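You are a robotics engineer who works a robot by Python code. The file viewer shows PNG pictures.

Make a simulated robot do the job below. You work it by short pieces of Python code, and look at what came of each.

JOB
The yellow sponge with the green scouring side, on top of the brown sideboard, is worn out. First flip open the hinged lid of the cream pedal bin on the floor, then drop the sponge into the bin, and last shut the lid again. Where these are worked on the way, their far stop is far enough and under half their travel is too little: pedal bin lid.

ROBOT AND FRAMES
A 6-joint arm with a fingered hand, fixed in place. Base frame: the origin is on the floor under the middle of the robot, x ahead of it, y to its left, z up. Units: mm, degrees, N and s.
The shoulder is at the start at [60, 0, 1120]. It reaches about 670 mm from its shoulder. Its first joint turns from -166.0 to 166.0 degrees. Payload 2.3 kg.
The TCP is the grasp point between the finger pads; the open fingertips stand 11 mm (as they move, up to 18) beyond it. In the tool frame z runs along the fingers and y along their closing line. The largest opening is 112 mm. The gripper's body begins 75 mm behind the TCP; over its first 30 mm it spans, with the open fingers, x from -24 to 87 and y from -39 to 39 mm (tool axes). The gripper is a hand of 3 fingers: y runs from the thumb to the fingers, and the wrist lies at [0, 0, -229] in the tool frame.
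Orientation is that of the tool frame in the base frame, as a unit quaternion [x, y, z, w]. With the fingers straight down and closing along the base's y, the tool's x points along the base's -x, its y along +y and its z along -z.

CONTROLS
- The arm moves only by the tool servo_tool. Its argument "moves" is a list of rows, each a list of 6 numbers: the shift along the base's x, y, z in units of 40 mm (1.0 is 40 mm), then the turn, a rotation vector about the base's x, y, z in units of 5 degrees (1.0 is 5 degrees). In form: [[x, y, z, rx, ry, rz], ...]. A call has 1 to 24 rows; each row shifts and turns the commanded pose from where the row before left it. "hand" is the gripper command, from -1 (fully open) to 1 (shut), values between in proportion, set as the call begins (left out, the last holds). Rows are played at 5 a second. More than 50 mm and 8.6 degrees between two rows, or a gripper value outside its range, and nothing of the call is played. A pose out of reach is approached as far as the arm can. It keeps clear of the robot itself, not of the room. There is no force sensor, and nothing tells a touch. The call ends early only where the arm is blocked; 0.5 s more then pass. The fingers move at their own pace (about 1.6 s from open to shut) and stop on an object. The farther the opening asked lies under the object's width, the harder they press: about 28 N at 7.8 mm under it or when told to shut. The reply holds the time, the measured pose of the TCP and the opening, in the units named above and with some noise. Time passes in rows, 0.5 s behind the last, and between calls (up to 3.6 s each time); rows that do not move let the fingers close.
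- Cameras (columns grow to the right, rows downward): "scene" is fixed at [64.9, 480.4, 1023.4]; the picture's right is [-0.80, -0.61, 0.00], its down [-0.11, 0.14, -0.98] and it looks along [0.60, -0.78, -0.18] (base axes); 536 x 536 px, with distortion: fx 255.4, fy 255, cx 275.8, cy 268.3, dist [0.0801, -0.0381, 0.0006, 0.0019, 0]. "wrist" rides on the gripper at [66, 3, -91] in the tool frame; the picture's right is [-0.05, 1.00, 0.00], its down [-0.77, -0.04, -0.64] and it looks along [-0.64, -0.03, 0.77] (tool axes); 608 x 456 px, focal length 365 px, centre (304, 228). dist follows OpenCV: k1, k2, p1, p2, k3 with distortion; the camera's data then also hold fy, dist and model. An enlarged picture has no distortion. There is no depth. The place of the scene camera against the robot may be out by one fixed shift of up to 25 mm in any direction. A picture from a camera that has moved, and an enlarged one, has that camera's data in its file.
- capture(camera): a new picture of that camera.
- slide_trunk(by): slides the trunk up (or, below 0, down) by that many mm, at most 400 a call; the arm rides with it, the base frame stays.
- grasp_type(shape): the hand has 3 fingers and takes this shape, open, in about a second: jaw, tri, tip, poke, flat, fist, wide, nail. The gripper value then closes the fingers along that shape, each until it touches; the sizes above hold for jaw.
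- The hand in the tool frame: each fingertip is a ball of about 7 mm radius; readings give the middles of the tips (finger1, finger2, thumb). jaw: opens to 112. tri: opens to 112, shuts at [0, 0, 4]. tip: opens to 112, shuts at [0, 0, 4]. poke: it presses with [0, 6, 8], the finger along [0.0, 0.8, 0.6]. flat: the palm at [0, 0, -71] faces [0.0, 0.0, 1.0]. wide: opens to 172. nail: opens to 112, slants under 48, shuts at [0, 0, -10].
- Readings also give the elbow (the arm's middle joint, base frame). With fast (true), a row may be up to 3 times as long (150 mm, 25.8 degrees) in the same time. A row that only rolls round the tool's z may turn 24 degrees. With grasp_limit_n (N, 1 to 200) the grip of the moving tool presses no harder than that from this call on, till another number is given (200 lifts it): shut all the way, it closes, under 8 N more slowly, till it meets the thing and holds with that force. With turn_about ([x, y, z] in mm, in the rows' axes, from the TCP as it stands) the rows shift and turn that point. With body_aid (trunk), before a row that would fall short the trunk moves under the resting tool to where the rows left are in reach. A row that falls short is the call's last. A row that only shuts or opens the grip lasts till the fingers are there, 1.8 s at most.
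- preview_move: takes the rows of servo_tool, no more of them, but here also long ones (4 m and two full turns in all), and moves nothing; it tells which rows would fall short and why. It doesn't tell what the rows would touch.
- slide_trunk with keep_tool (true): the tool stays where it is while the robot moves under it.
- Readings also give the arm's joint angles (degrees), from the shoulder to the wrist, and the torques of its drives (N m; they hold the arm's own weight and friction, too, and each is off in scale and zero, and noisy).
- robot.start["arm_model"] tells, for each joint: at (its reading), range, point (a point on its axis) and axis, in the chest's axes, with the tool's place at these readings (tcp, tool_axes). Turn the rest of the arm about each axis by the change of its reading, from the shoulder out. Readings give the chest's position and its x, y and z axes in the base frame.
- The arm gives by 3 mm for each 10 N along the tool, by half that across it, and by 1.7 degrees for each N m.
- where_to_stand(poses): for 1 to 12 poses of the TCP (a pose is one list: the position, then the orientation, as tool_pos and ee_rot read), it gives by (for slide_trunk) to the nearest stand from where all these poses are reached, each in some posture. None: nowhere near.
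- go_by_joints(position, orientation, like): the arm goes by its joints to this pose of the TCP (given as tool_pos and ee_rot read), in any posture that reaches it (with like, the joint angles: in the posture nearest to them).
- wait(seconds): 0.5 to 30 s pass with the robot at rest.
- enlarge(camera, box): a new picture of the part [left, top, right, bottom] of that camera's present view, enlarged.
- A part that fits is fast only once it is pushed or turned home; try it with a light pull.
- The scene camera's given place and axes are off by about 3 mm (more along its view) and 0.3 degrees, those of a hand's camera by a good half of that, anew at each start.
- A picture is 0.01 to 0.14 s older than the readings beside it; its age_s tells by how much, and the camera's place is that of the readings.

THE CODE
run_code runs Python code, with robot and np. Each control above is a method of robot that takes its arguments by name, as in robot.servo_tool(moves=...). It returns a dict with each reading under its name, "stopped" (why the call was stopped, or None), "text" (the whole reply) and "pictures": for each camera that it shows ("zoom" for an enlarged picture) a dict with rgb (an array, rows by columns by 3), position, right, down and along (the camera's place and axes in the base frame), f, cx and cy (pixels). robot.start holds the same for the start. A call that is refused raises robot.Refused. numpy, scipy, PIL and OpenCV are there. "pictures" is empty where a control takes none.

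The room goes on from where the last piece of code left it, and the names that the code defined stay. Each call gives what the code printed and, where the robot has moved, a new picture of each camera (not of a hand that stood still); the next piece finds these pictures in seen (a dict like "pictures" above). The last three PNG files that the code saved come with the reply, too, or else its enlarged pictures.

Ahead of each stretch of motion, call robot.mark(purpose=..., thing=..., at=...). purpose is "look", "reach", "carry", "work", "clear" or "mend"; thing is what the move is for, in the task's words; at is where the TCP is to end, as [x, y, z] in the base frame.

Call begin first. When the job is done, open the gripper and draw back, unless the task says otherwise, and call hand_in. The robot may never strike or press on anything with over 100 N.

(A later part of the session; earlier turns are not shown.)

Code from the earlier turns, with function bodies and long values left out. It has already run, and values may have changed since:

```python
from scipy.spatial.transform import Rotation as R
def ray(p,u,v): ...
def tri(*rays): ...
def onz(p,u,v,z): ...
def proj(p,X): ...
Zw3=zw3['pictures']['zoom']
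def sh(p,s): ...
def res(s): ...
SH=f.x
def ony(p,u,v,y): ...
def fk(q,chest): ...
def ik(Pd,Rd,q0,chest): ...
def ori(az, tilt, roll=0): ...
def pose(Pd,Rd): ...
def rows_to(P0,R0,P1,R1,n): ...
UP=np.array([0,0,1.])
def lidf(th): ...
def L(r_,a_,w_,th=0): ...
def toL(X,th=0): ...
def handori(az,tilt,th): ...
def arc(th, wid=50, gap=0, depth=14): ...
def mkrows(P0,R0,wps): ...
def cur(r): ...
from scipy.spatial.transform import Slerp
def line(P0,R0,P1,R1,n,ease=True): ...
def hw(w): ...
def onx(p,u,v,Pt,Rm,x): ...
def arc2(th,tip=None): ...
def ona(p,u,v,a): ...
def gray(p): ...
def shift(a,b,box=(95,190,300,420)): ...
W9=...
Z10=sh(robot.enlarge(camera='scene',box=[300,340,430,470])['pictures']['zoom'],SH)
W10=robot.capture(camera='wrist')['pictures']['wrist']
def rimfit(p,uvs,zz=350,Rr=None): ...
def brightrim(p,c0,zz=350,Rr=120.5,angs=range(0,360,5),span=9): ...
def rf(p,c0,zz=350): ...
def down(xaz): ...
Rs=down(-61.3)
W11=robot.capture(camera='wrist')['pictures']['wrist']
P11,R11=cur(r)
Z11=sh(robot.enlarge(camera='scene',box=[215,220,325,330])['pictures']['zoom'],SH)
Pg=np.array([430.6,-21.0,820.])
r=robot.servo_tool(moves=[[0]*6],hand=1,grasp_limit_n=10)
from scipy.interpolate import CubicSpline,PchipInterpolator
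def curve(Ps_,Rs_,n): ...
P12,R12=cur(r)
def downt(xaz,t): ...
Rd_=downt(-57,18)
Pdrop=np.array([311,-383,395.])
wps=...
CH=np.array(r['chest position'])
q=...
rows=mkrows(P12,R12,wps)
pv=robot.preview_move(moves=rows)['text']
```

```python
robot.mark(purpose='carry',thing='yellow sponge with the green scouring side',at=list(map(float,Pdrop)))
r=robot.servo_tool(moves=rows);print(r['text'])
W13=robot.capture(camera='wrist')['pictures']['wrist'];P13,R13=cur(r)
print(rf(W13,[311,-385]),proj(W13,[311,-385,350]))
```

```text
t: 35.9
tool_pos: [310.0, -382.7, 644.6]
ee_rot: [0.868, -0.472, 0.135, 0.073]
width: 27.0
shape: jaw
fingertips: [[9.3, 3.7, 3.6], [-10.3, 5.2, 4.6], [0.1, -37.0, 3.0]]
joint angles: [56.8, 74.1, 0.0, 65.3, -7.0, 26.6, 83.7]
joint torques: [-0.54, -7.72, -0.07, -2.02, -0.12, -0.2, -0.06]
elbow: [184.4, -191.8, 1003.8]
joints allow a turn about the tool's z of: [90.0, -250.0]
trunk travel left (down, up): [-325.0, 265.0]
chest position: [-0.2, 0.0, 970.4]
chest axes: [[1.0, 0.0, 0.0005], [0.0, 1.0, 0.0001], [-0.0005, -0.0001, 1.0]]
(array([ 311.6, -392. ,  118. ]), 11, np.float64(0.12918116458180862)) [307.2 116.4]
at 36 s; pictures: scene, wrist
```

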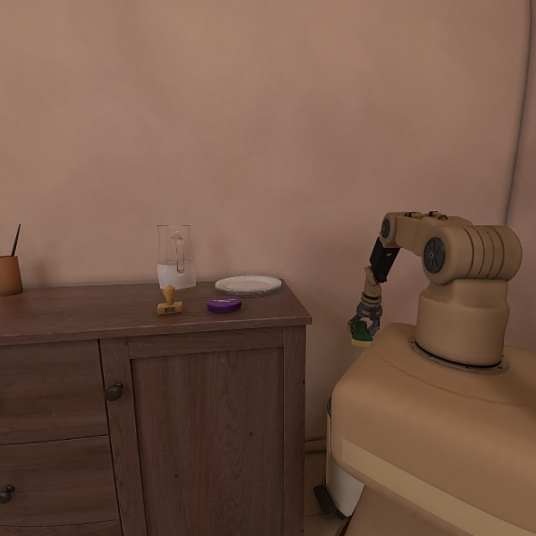

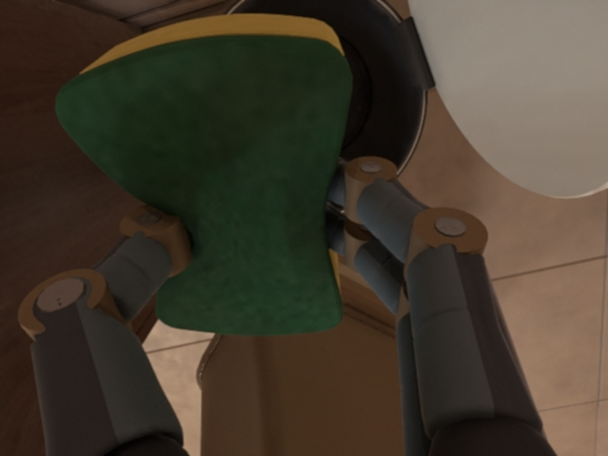

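```python
r=robot.slide_trunk(by=-250);print(r['text'])
W14=robot.capture(camera='wrist')['pictures']['wrist'];P14,R14=cur(r)
Z14=sh(robot.enlarge(camera='scene',box=[300,340,430,470])['pictures']['zoom'],SH)
print(shift(Z10,Z14,box=(95,300,300,430)))
```

```text
t: 39.6
tool_pos: [308.5, -383.2, 396.6]
ee_rot: [0.868, -0.472, 0.135, 0.073]
width: 25.6
shape: jaw
fingertips: [[10.5, 3.6, 4.3], [-9.3, 3.9, 5.6], [0.1, -37.0, 3.0]]
joint angles: [56.8, 73.6, 0.0, 65.8, -6.9, 26.6, 83.7]
joint torques: [-0.14, -6.91, -0.14, -2.55, 0.02, -0.2, -0.13]
elbow: [184.1, -191.6, 753.4]
trunk travel left (down, up): [-75.0, 515.0]
chest position: [-0.4, -0.2, 718.6]
chest axes: [[1.0, 0.0, 0.0006], [0.0, 1.0, 0.0001], [-0.0006, -0.0001, 1.0]]
[1.2 1.1]
at 40 s; pictures: scene, wrist, 083_zoom.png
```

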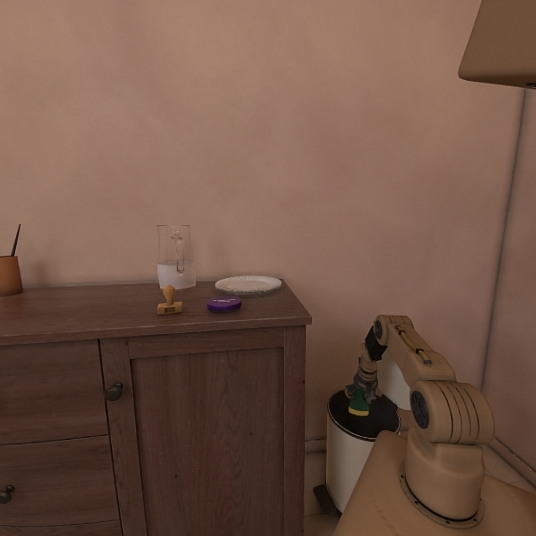

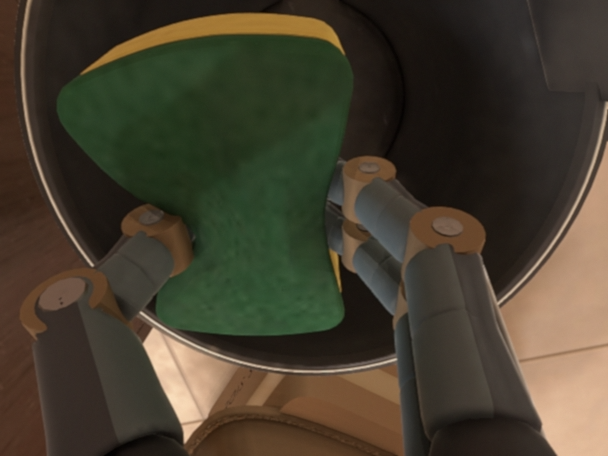

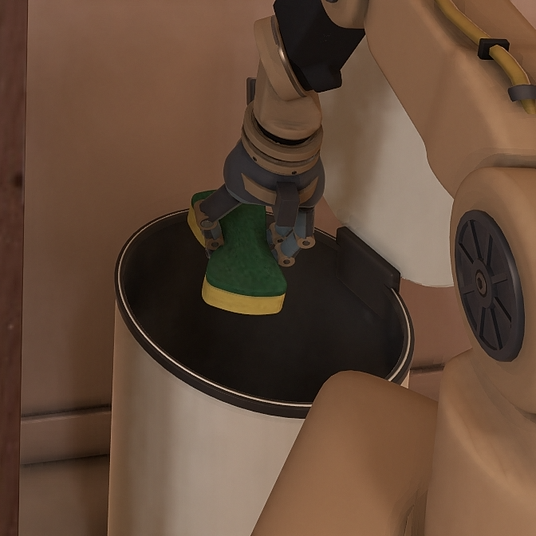

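```python
print(rf(W14,[311,-389]))
robot.mark(purpose='clear',thing='yellow sponge with the green scouring side',at=list(map(float,P14)))
r=robot.servo_tool(moves=[[0]*6],hand=hw(100));print(r['text'])
W15=robot.capture(camera='wrist')['pictures']['wrist'];P15,R15=cur(r)
Z15=sh(robot.enlarge(camera='scene',box=[300,340,430,470])['pictures']['zoom'],SH)
print(rf(W15,[311,-389]),rf(Z15,[311,-389]))
```

```text
(array([ 311.3, -391.8,  116.7]), 26, np.float64(0.3155271478410302))
t: 40.8
tool_pos: [308.5, -383.3, 396.3]
ee_rot: [0.868, -0.472, 0.135, 0.073]
width: 100.3
shape: jaw
fingertips: [[10.2, 56.7, 5.8], [-9.5, 56.9, 4.7], [0.1, -57.5, 3.3]]
joint angles: [56.8, 73.7, 0.0, 65.8, -6.9, 26.5, 83.7]
joint torques: [-0.32, -7.18, -0.11, -2.39, -0.05, -0.12, -0.09]
elbow: [184.1, -191.6, 753.4]
joints allow a turn about the tool's z of: [90.0, -250.0]
trunk travel left (down, up): [-75.0, 515.0]
chest position: [-0.4, -0.2, 718.6]
chest axes: [[1.0, 0.0, 0.0006], [0.0, 1.0, 0.0001], [-0.0006, -0.0001, 1.0]]
(array([ 311.2, -391.8,  116.7]), 24, np.float64(0.10043618642431203)) (array([ 310.6, -393. ,  119.3]), 48, np.float64(0.27595251641584956))
at 41 s; pictures: scene, wrist, 087_zoom.png
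```

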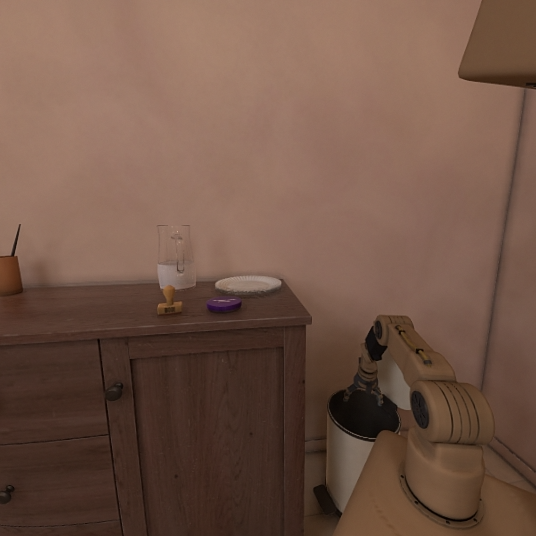

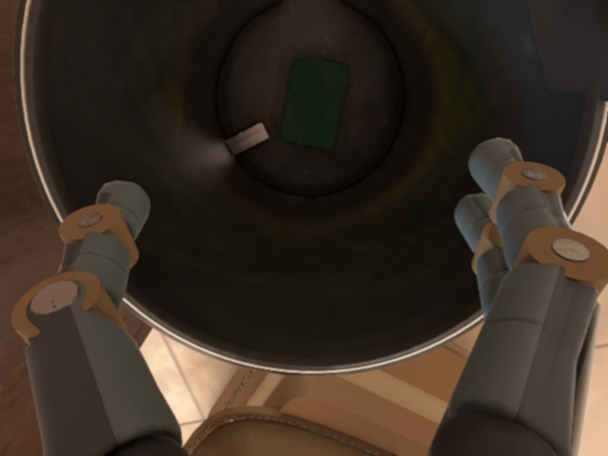

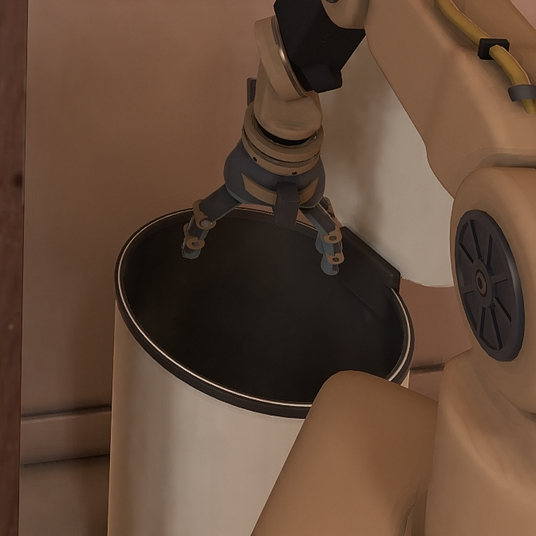

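```python
AZ=np.radians(-33.8);A_=np.array([np.cos(AZ),np.sin(AZ),0]);N_=np.array([-np.sin(AZ),np.cos(AZ),0]);H=np.array([243,-490.2,357.])
for c in [(238,-38,-5),(262,30,-5)]: print(proj(W10,L(*c,97.5)),proj(W9,L(*c,97.5)))
# dome profile from the side-on picture at 80 degrees is about 30 mm high
def lidpts(th):
    pts=[]
    for rho in np.r_[np.arange(0,110,10),110,115,120,125]:
        wt=np.interp(rho,[0,60,95,117,125],[30,26,18,8,3])
        for a in np.linspace(0,2*np.pi,max(6,int(rho*1.2)),endpoint=False):
            for w in (-7,wt): pts.append(L(120+rho*np.cos(a),rho*np.sin(a),w,th))
    for a in np.arange(-36,37,4):
        for r_ in np.arange(242,263,4):
            for w in(-7,-3): pts.append(L(r_,a,w,th))
    return np.array(pts)
C=np.array([311,-392,0.])
binp=np.array([C+[123*np.cos(a),123*np.sin(a),z_] for a in np.linspace(0,2*np.pi,200) for z_ in (350,340,330,320,310,300)])
from scipy.spatial import cKDTree
def handpts(wd):
    h=wd/2+7;pts=[]
    for x,sg in ((10,1),(-10,1),(0,-1)):
        j=np.array([[x,sg*h,4],[x,sg*(h+4),-16],[x,sg*np.interp(wd,[30,50,112],[38,44,62]),-41],[x,sg*25,-75]]);rad=[7,9,11,11]
        for k in range(3):
            for s in np.linspace(0,1,5): pts.append(np.r_[j[k]+(j[k+1]-j[k])*s,rad[k]+(rad[k+1]-rad[k])*s])
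    for z_ in (-95,-110):
        for y in(-17,0,17): pts.append([0,y,z_,24])
    for z_ in range(-130,-240,-20): pts.append([0,0,z_,42])
    pts+= [[72,3,-95,20],[45,0,-100,14]]
    return np.array(pts)
def clear(Pd,Rd,wd,tree):
    hp=handpts(wd);d,_=tree.query(Pd+hp[:,:3]@Rd.T);d=d-hp[:,3];return d
FI=lambda wd:np.array([-10,wd/2+7,4.])
WD=48
def arc3(th,fw=15):
    az=np.interp(th,[0,40,100],[-44,-48,-48]);tl=np.interp(th,[0,30,100],[50,52,68])
    Rd=handori(az,tl,th)
    tip=(np.interp(th,[0,10,40,100],[237.5,235,232,235]),np.interp(th,[0,30,100],[12,0,-18]),fw)
    return L(*tip,th)-Rd@FI(WD),Rd
q=np.array([90,45,0,100,-35,-52,130.]);CH=np.array(r['chest position'])
for t in (97.5,90,80,70,60,50,40,30,20,10,5,0):
    Pd,Rd=arc3(t);q,e=ik(Pd,Rd,q,CH);d=clear(Pd,Rd,WD,cKDTree(lidpts(t)));db=clear(Pd,Rd,WD,cKDTree(binp));c=Pd+Rd@[87,0,-91]
    print(t,q,round(e,1),'thumb',toL(Pd+Rd@[0,-31,4],t),'f1',toL(Pd+Rd@[10,31,4],t),'clr f1 %.0f f2 %.0f th %.0f body %.0f bin %.0f cam %.0f'%(d[:15].min(),d[15:30].min(),d[30:45].min(),d[45:].min(),db.min(),(285-c[0]-c[1])/1.414))
T97=cKDTree(np.r_[lidpts(97.5),binp])
Pc,Rc=arc3(97.5,fw=30)
q0=np.array(r['joint angles'])
for back,up,fwd in [(45,20,0),(60,40,0),(60,60,10),(80,40,10)]:
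    Pp=Pc-back*Rc[:,2]+up*UP+fwd*N_;qp,e=ik(Pp,Rc,[90,45,0,100,-35,-52,130.],CH)
    print(Pp,qp,[int(clear(*fk(q0+(qp-q0)*s,CH)[:2],100,T97).min()) for s in np.linspace(0,1,16)])
```

```text
[298.7 272.2] [223.4 249.1]
[257.  145.8] [168.4  58.6]
97.5 [ 85.8  50.    0.   94.8 -43.4 -49.9 136. ] 0.0 thumb [238.    2.1 -44.6] f1 [253.5 -10.1  15. ] clr f1 7 f2 -1 th 31 body 40 bin 235 cam 394
90 [ 81.9  45.2   0.  103.4 -36.8 -48.8 122.5] 0.0 thumb [237.7   1.4 -45.4] f1 [252.6  -7.   15. ] clr f1 7 f2 -1 th 32 body 41 bin 235 cam 351
80 [ 75.8  40.9   0.  112.7 -26.6 -48.1 105.4] 0.0 thumb [238.6  -0.5 -46.4] f1 [251.5  -3.2  15. ] clr f1 7 f2 -1 th 32 body 39 bin 235 cam 295
70 [ 69.1  39.2   0.  119.7 -15.4 -48.8  89.7] 0.0 thumb [240.8  -3.1 -47. ] f1 [250.5   0.3  15. ] clr f1 6 f2 -1 th 33 body 38 bin 234 cam 243
60 [ 61.8  40.    0.  124.1  -3.9 -50.8  76.1] 0.0 thumb [244.   -6.1 -46.8] f1 [249.6   3.4  15. ] clr f1 6 f2 -1 th 33 body 37 bin 203 cam 195
50 [ 54.7  43.3   0.  126.1   6.5 -53.7  65.2] 0.0 thumb [247.7  -9.6 -45.8] f1 [249.    6.2  15. ] clr f1 6 f2 -2 th 30 body 38 bin 167 cam 153
40 [ 48.3  48.7   0.  125.4  14.8 -56.6  56.2] 0.0 thumb [251.3 -13.4 -43.8] f1 [248.6   8.6  15. ] clr f1 6 f2 -2 th 25 body 39 bin 130 cam 116
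30 [ 43.5  55.4   0.  122.7  19.3 -58.7  48.4] 0.0 thumb [255.8 -18.3 -40.6] f1 [250.1  10.3  15. ] clr f1 6 f2 -2 th 19 body 42 bin 93 cam 85
20 [ 40.3  64.6   0.  117.6  22.5 -62.7  40.4] 0.0 thumb [257.3 -21.3 -37.5] f1 [252.   12.7  15. ] clr f1 7 f2 -1 th 15 body 44 bin 54 cam 62
10 [ 38.9  74.4   0.  110.1  23.4 -64.6  30.4] 0.0 thumb [256.4 -23.9 -34.7] f1 [253.9  14.4  15. ] clr f1 9 f2 -0 th 11 body 43 bin 18 cam 49
5 [ 38.7  79.4   0.  105.4  23.  -64.7  24.4] 0.0 thumb [255.7 -24.9 -33.5] f1 [255.6  15.1  15. ] clr f1 10 f2 -1 th 9 body 40 bin 11 cam 46
0 [ 39.   84.4   0.  100.1  22.  -64.   17.8] 0.0 thumb [254.4 -25.5 -32.5] f1 [257.2  15.5  15. ] clr f1 11 f2 -0 th 8 body 37 bin 8 cam 46
[ 190.3 -479.7  634.8] [ 92.   40.3   0.  102.9 -50.9 -52.7 141.5] [58, 34, 11, -7, -8, -5, -8, -9, -9, -3, 11, 23, 27, 34, 44, 45]
[ 181.  -469.4  660.6] [ 93.8  34.1   0.  106.  -55.6 -52.5 146. ] [58, 33, 9, -5, -8, -8, -8, -8, -2, 16, 19, 22, 28, 38, 53, 59]
[ 186.6 -461.1  680.6] [ 92.9  29.2   0.  108.1 -57.8 -50.7 148.9] [58, 33, 10, -6, -8, -8, -8, -9, 6, 25, 26, 30, 39, 54, 60, 65]
[ 174.2 -447.3  668.2] [ 95.4  28.9   0.  113.2 -54.8 -54.5 144.5] [58, 32, 8, -6, -7, -6, -7, -8, 7, 23, 25, 29, 37, 50, 63, 68]
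at 41 s; pictures: none, as the robot has not moved
```

```python
Pc,Rc=arc3(97.5,fw=30)
Pp=Pc-38*Rc[:,2]+22*UP;qp,e=ik(Pp,Rc,[90,45,0,100,-35,-52,130.],CH)
qm,e=ik(np.array([292,-392,560.]),ori(-58,58)@R.from_euler('z',95,degrees=True).as_matrix(),[60,45,0,95,-15,-10,100.],CH);print(qm,e)
qn,e=ik(np.array([250,-430,648.]),Slerp([0,1],R.from_matrix([fk(qm,CH)[1],Rc]))(0.7).as_matrix(),[75,35,0,105,-35,-35,120.],CH);print(qn,e)
kn=np.array([0,0.45,0.75,1.]);cs=PchipInterpolator(kn,np.array([q0,qm,qn,qp]))
n=18;wps=[]
P0f,R0f,_=fk(q0,CH);dP=P15-P0f;print('fk err',dP)
for i in range(1,n+1):
    s=i/n;s=0.6*s+0.4*(s*s*(3-2*s));q=cs(s);Pd,Rd,_=fk(q,CH);Pd=Pd+dP*(1-s);wps.append((Pd,Rd))
    print(i,Pd,q,int(clear(Pd,Rd,max(48,100-14*(i-1)),T97).min()))
rows=mkrows(P15,R15,wps);print(np.linalg.norm(np.array(rows)[:,:3],axis=1).max()*40,np.linalg.norm(np.array(rows)[:,3:],axis=1).max()*5)
print(robot.preview_move(moves=rows)['text'])
print(robot.preview_move(moves=mkrows(P15,R15,wps+[(Pc,Rc)]+[arc3(t) for t in (80,60,40,20,0)]))['text'])
```

```text
[ 60.3  40.    0.  123.1   9.5 -47.9 108.5] 3.616710620488978e-13
[ 77.5  28.    0.  118.9 -31.2 -42.8 127.9] 2.204492209164271e-13
fk err [-1.8  0.5  1.9]
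1 [ 311.1 -385.4  404.6] [56.8 70.2  0.  73.5 -3.2 16.5 85.6] 59
2 [ 310.9 -387.1  416.6] [56.9 66.3  0.  82.1  0.4  5.3 87.8] 66
3 [ 308.  -387.9  432.7] [57.1 62.   0.  91.3  3.6 -6.5 90.4] 73
4 [ 303.5 -387.1  452.7] [ 57.4  57.5   0.  100.3   6.1 -18.2  93.3] 80
5 [ 298.9 -384.9  476.1] [ 57.9  53.    0.  108.7   7.9 -29.1  96.5] 87
6 [ 295.4 -382.7  501.5] [ 58.5  48.7   0.  115.7   9.  -38.2 100. ] 91
7 [ 293.1 -383.   527.9] [ 59.2  44.6   0.  120.6   9.4 -44.7 103.7] 93
8 [ 291.5 -389.   554.4] [ 60.1  40.8   0.  123.    9.5 -47.7 107.6] 90
9 [ 289.8 -400.4  581.7] [ 61.7  37.3   0.  122.9   7.2 -47.5 111.6] 84
10 [ 286.2 -410.2  608.6] [ 65.2  33.7   0.  122.3  -1.4 -46.2 116. ] 77
11 [ 277.4 -417.7  630.2] [ 69.6  30.6   0.  121.3 -12.9 -44.6 120.3] 69
12 [ 263.3 -424.   643.5] [ 74.1  28.6   0.  120.1 -24.1 -43.3 124.5] 59
13 [ 247.6 -430.9  648.8] [ 77.9  28.    0.  118.6 -31.9 -42.8 128.4] 46
14 [ 234.3 -441.   650.9] [ 81.2  29.    0.  116.2 -37.5 -43.6 131.8] 34
15 [ 223.  -453.3  650.7] [ 84.2  31.4   0.  112.6 -42.2 -45.3 134.9] 22
16 [ 212.8 -465.5  647.6] [ 86.9  34.5   0.  108.6 -46.  -47.4 137.7] 14
17 [ 203.2 -476.2  641.7] [ 89.2  37.9   0.  104.6 -48.9 -49.6 140. ] 13
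18 [ 194.6 -484.5  634.1] [ 91.2  41.2   0.  101.1 -51.1 -51.7 142. ] 19
29.650402223254666 5.586916826852853
every row is in reach
fingertips at the last pose, as now bent (base frame): [[158.0, -528.0, 639.0], [153.0, -522.0, 621.0], [241.0, -449.0, 633.0]]
every row is in reach
fingertips at the last pose, as now bent (base frame): [[413.0, -297.0, 391.0], [399.0, -311.0, 391.0], [352.0, -253.0, 304.0]]
at 41 s; pictures: scene, wrist
```

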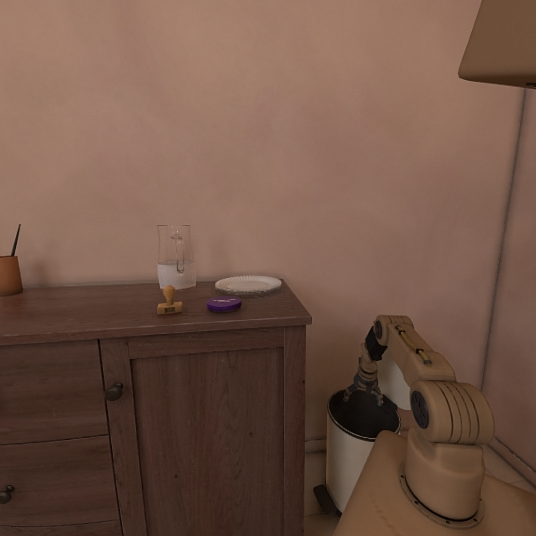

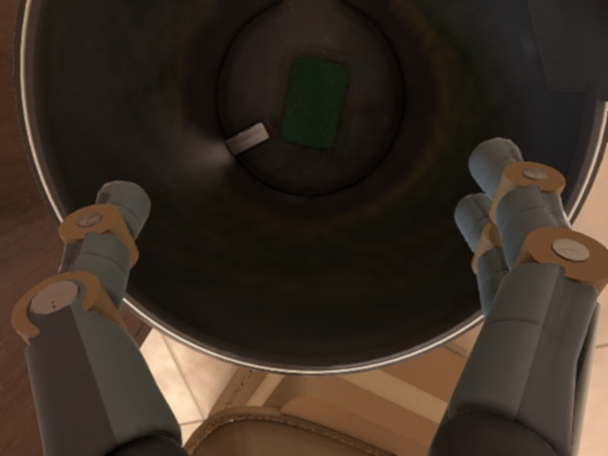

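```python
wps2=[(Pd+UP*7*np.clip((i-8)/6,0,1),Rd) for i,(Pd,Rd) in enumerate(wps)]
rows=mkrows(P15,R15,wps2)
pv=robot.preview_move(moves=rows)['text'];print(pv)
if pv.startswith('every'):
    robot.mark(purpose='reach',thing='pedal bin lid',at=list(map(float,Pc)))
    r=robot.servo_tool(moves=rows,hand=hw(WD));print(r['text'])
    W16=robot.capture(camera='wrist')['pictures']['wrist'];P16,R16=cur(r)
    print(wps2[-1][0])
    for c in [(238,-38,-5),(262,30,-5)]: print(proj(W16,L(*c,97.5)))
```

```text
every row is in reach
fingertips at the last pose, as now bent (base frame): [[158.0, -528.0, 646.0], [153.0, -522.0, 628.0], [241.0, -449.0, 640.0]]
t: 44.7
tool_pos: [194.5, -484.5, 639.6]
ee_rot: [0.753, -0.349, 0.512, 0.221]
width: 48.1
shape: jaw
fingertips: [[9.6, 31.1, 4.3], [-10.4, 31.2, 5.1], [-0.1, -32.5, 3.7]]
joint angles: [90.9, 40.5, 0.0, 100.9, -51.4, -51.1, 142.5]
joint torques: [-0.78, -6.59, -0.15, -2.24, 0.34, -0.2, -0.12]
elbow: [55.4, -170.6, 872.9]
joints allow a turn about the tool's z of: [30.0, -310.0]
trunk travel left (down, up): [-75.0, 515.0]
chest position: [-0.9, -0.3, 718.6]
chest axes: [[1.0, 0.0, 0.0012], [0.0, 1.0, 0.0001], [-0.0012, -0.0001, 1.0]]
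[ 194.6 -484.5  641.1]
[317.7 250.2]
[279.1  98.6]
at 45 s; pictures: scene, wrist
```

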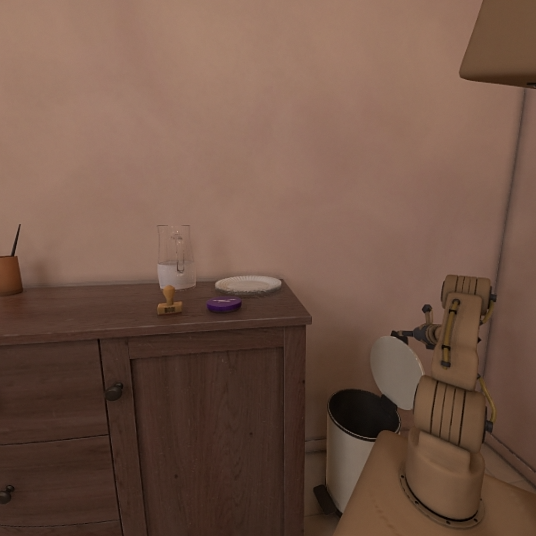

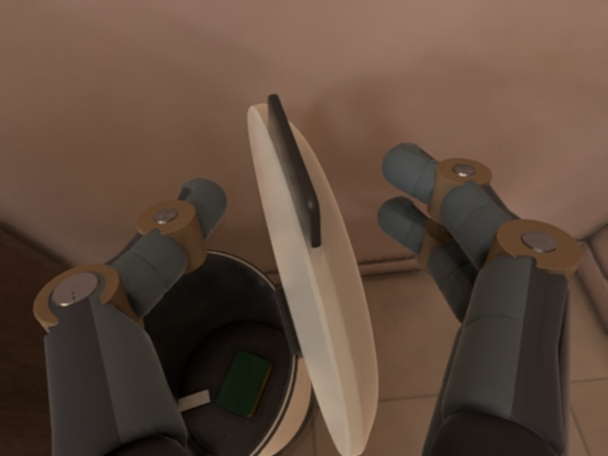

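```python
def arc3(th,fw=15):
    az=np.interp(th,[0,40,100],[-44,-48,-48]);tl=np.interp(th,[0,30,100],[50,52,68])
    Rd=handori(az,tl,th)
    tip=(np.interp(th,[0,10,25,50,100],[236.5,232,230,233,236]),np.interp(th,[0,30,100],[12,0,-18]),fw)
    return L(*tip,th)-Rd@FI(WD),Rd
Pc,Rc=arc3(97.5,fw=28)
wps=line(P16,R16,Pc,Rc,3,False)
r=robot.servo_tool(moves=mkrows(P16,R16,wps));print(r['tool_pos'],r['stopped'])
Pa,Ra=cur(r)
wps=[arc3(97.5,fw=20)]+[arc3(t,fw=16) for t in (96,93,89,84,79,74,69,64,59,54,49,44,39,34,29,24,20,16,13)]
rows=mkrows(Pa,Ra,wps)
pv=robot.preview_move(moves=rows)['text'];print(pv)
if pv.startswith('every'):
    robot.mark(purpose='work',thing='pedal bin lid',at=list(map(float,arc3(0)[0])))
    r=robot.servo_tool(moves=rows);print(r['text'])
    W17=robot.capture(camera='wrist')['pictures']['wrist'];P17,R17=cur(r)
    Z17=sh(robot.enlarge(camera='scene',box=[300,340,430,470])['pictures']['zoom'],SH)
    for c in [(238,-38,-3),(238,38.5,-3),(262,-28,-3),(262,26,-3)]: print(proj(W17,L(*c,13)))
```

```text
[219.2, -508.8, 599.2] None
every row is in reach
fingertips at the last pose, as now bent (base frame): [[390.0, -298.0, 429.0], [374.0, -310.0, 424.0], [366.0, -264.0, 380.0]]
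t: 50.2
tool_pos: [371.3, -282.4, 405.7]
ee_rot: [0.874, 0.227, 0.215, 0.372]
width: 48.9
shape: jaw
fingertips: [[9.6, 31.1, 4.3], [-10.5, 30.9, 4.1], [0.4, -31.6, 3.6]]
joint angles: [39.8, 71.6, 0.0, 111.7, 22.4, -63.4, 33.0]
joint torques: [0.14, -6.8, -0.04, -0.79, -0.08, -0.38, -0.05]
elbow: [234.3, -144.5, 762.9]
joints allow a turn about the tool's z of: [140.0, -200.0]
trunk travel left (down, up): [-75.0, 515.0]
chest position: [-0.3, 0.1, 718.6]
chest axes: [[1.0, 0.0, 0.0004], [0.0, 1.0, -0.0004], [-0.0004, 0.0004, 1.0]]
[272.8 309.4]
[387.3 132.1]
[264.4 243. ]
[364.  102.1]
at 50 s; pictures: scene, wrist, 100_zoom.png
```

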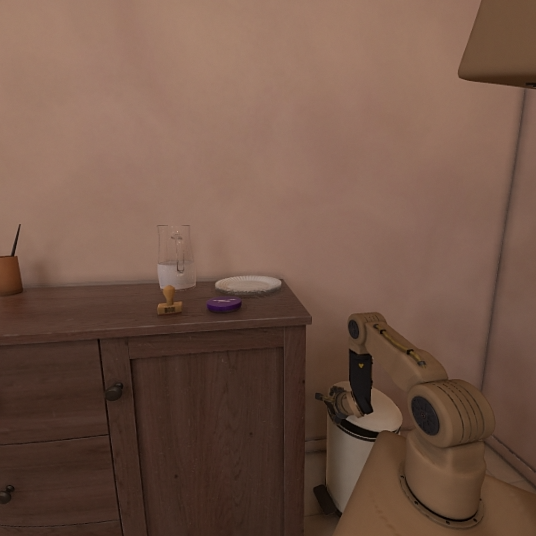

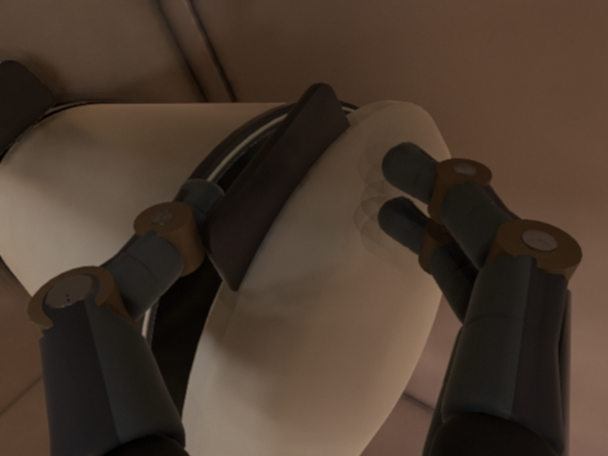

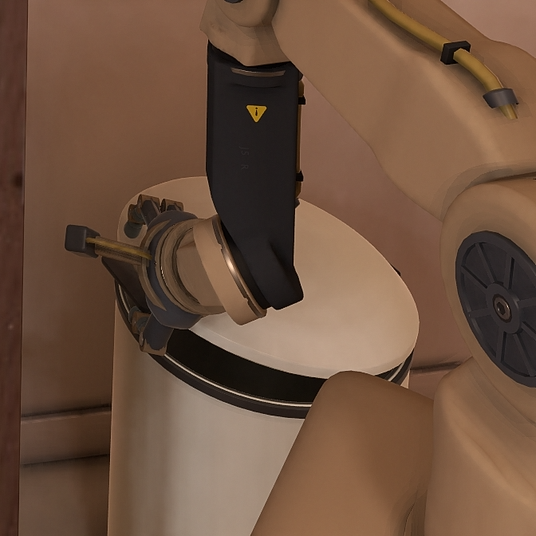

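```python
print(shift(Z15,Z17,box=(105,370,300,450)))
wps=[arc3(t,fw=16) for t in (10.5,8,5.5,3.5,1.8,0.6,0)]
for (Pd,Rd) in wps: print(toL(Pd+Rd@[0,-31.5,4]),clear(Pd,Rd,WD,cKDTree(binp)).min().round(1))
r=robot.servo_tool(moves=mkrows(P17,R17,wps));print(r['text'])
W18=robot.capture(camera='wrist')['pictures']['wrist'];P18,R18=cur(r)
Z18=sh(robot.enlarge(camera='scene',box=[300,340,430,470])['pictures']['zoom'],SH)
for c in [(238,-38,-3),(238,38.5,-3),(262,-28,-3),(262,26,-3)]: print(proj(W18,L(*c,0)))
```

```text
[0.1 0.2]
[255.6 -24.1  12.6] 18.2
[255.9 -24.6   2.1] 11.4
[255.8 -25.1  -8.5] 8.9
[255.3 -25.4 -17. ] 8.4
[254.5 -25.6 -24.2] 8.1
[253.8 -25.7 -29.3] 7.3
[253.5 -25.8 -31.9] 7.6
t: 52.1
tool_pos: [375.1, -276.2, 352.9]
ee_rot: [0.835, 0.353, 0.166, 0.388]
width: 48.0
shape: jaw
fingertips: [[9.6, 31.1, 4.3], [-10.5, 30.9, 4.1], [0.4, -31.6, 3.6]]
joint angles: [39.3, 84.1, 0.0, 100.0, 21.4, -63.1, 17.8]
joint torques: [-0.17, -5.87, -0.12, -1.01, -0.08, -0.29, -0.08]
elbow: [236.5, -146.4, 712.9]
joints allow a turn about the tool's z of: [150.0, -190.0]
trunk travel left (down, up): [-75.0, 515.0]
chest position: [-0.3, 0.1, 718.6]
chest axes: [[1.0, 0.0, 0.0004], [0.0, 1.0, -0.0004], [-0.0004, 0.0004, 1.0]]
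[248.6 303.3]
[384.8 159.4]
[250.1 226.9]
[364.5 121.2]
at 52 s; pictures: scene, wrist, 104_zoom.png
```

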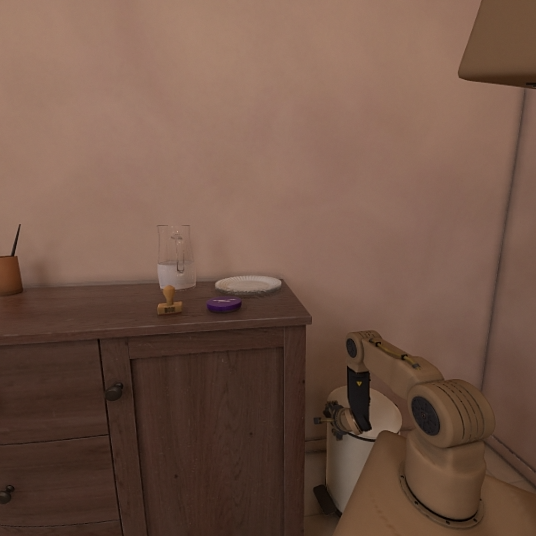

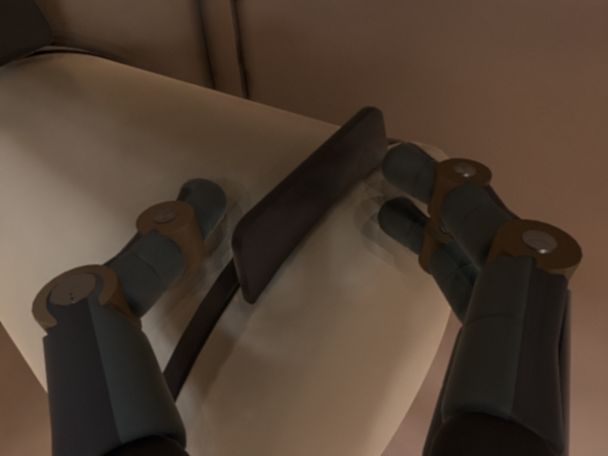

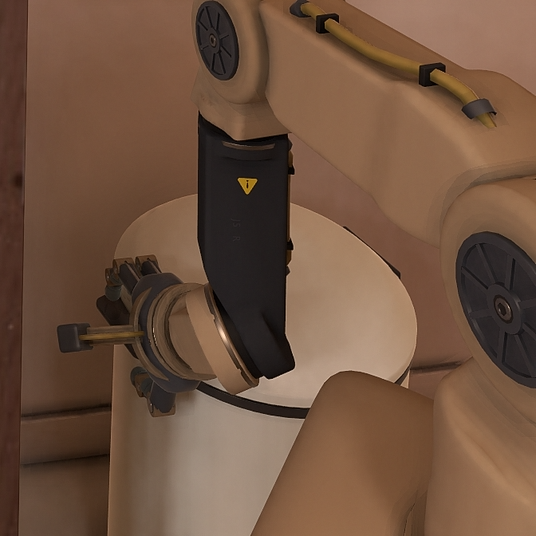

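```python
zt=R18[:,2]
wps=[(P18-4*zt+2*N_,R18),(P18-13*zt+4*N_,R18),(P18-24*zt+5*N_+4*UP,R18),(P18-30*zt+5*N_+20*UP,R18),(P18-30*zt+4*N_+48*UP,R18),(P18-26*zt+2*N_+82*UP,R18),(P18-22*zt+114*UP,R18),(P18-20*zt+134*UP,R18)]
T0=cKDTree(np.r_[lidpts(0),binp])
for i,(Pd,Rd) in enumerate(wps): print(Pd,clear(Pd,Rd,min(112,48+14*(i+1)),T0).min().round(1),clear(Pd,Rd,min(112,48+7*i),T0).min().round(1))
rows=mkrows(P18,R18,wps)
pv=robot.preview_move(moves=rows)['text'];print(pv)
if pv.startswith('every'):
    robot.mark(purpose='clear',thing='pedal bin lid',at=list(map(float,wps[-1][0])))
    r=robot.servo_tool(moves=rows,hand=-1);print(r['text'])
    W19=robot.capture(camera='wrist')['pictures']['wrist']
    Z19=sh(robot.enlarge(camera='scene',box=[305,360,415,470])['pictures']['zoom'],SH)
    Z19b=robot.enlarge(camera='scene',box=[140,210,320,340])
    for c in [(238,-38,-3),(238,38.5,-3)]: print(proj(W19,L(*c,0)))
```

```text
[ 374.  -272.4  355.5] 9.8 5.1
[ 370.2 -266.   361.3] 19.1 8.7
[ 364.7 -259.3  372.4] 22.4 8.6
[ 361.3 -256.1  392.2] 24.1 12.7
[ 360.8 -257.   420.2] 29.4 29.2
[ 361.9 -260.7  451.6] 45.5 51.9
[ 363.  -264.5  481.1] 68.5 74.0
[ 364.1 -265.6  499.8] 84.6 88.7
every row is in reach
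fingertips at the last pose, as now bent (base frame): [[388.0, -275.0, 521.0], [374.0, -290.0, 521.0], [351.0, -254.0, 473.0]]
t: 54.1
tool_pos: [364.2, -264.9, 498.8]
ee_rot: [0.835, 0.354, 0.164, 0.388]
width: 110.4
shape: jaw
fingertips: [[9.5, 63.0, 4.2], [-10.2, 62.2, 3.9], [0.2, -63.1, 3.1]]
joint angles: [38.8, 46.1, 0.0, 129.8, 19.8, -53.1, 13.2]
joint torques: [-0.76, -5.18, -0.09, -1.39, 0.04, -0.26, -0.12]
elbow: [204.6, -114.1, 858.8]
joints allow a turn about the tool's z of: [160.0, -180.0]
trunk travel left (down, up): [-75.0, 515.0]
chest position: [-0.4, 0.2, 718.6]
chest axes: [[1.0, 0.0, 0.0005], [0.0, 1.0, -0.0005], [-0.0005, 0.0005, 1.0]]
[ 79.8 145.4]
[191.4  79.3]
at 54 s; pictures: scene, wrist, 109_zoom.png, 110_zoom.png
```

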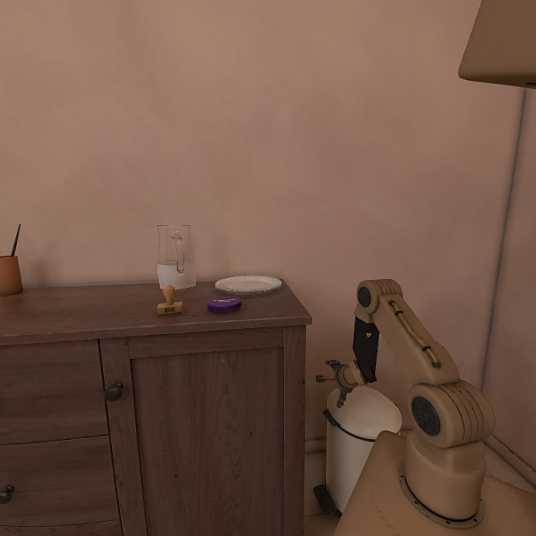

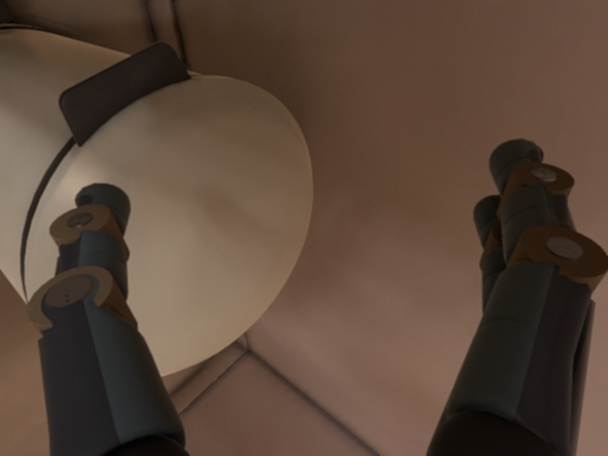

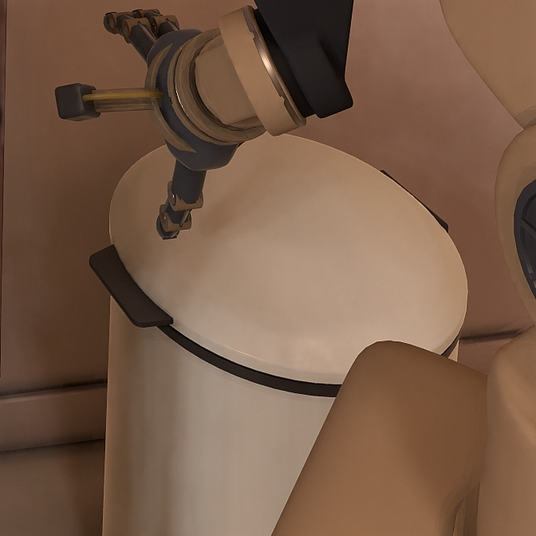

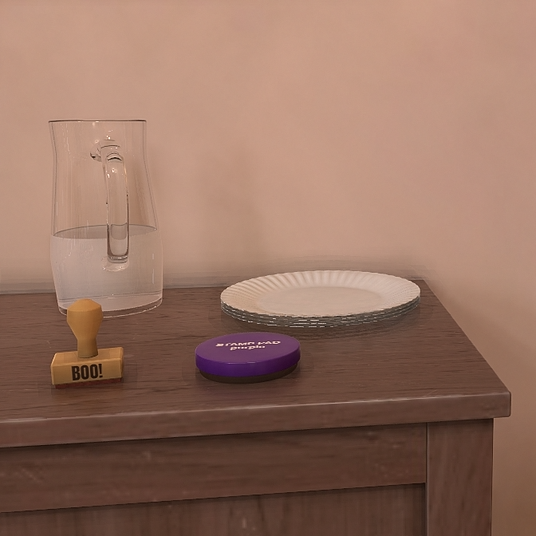

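Request:
hand_in()

```text
Handed in.
```

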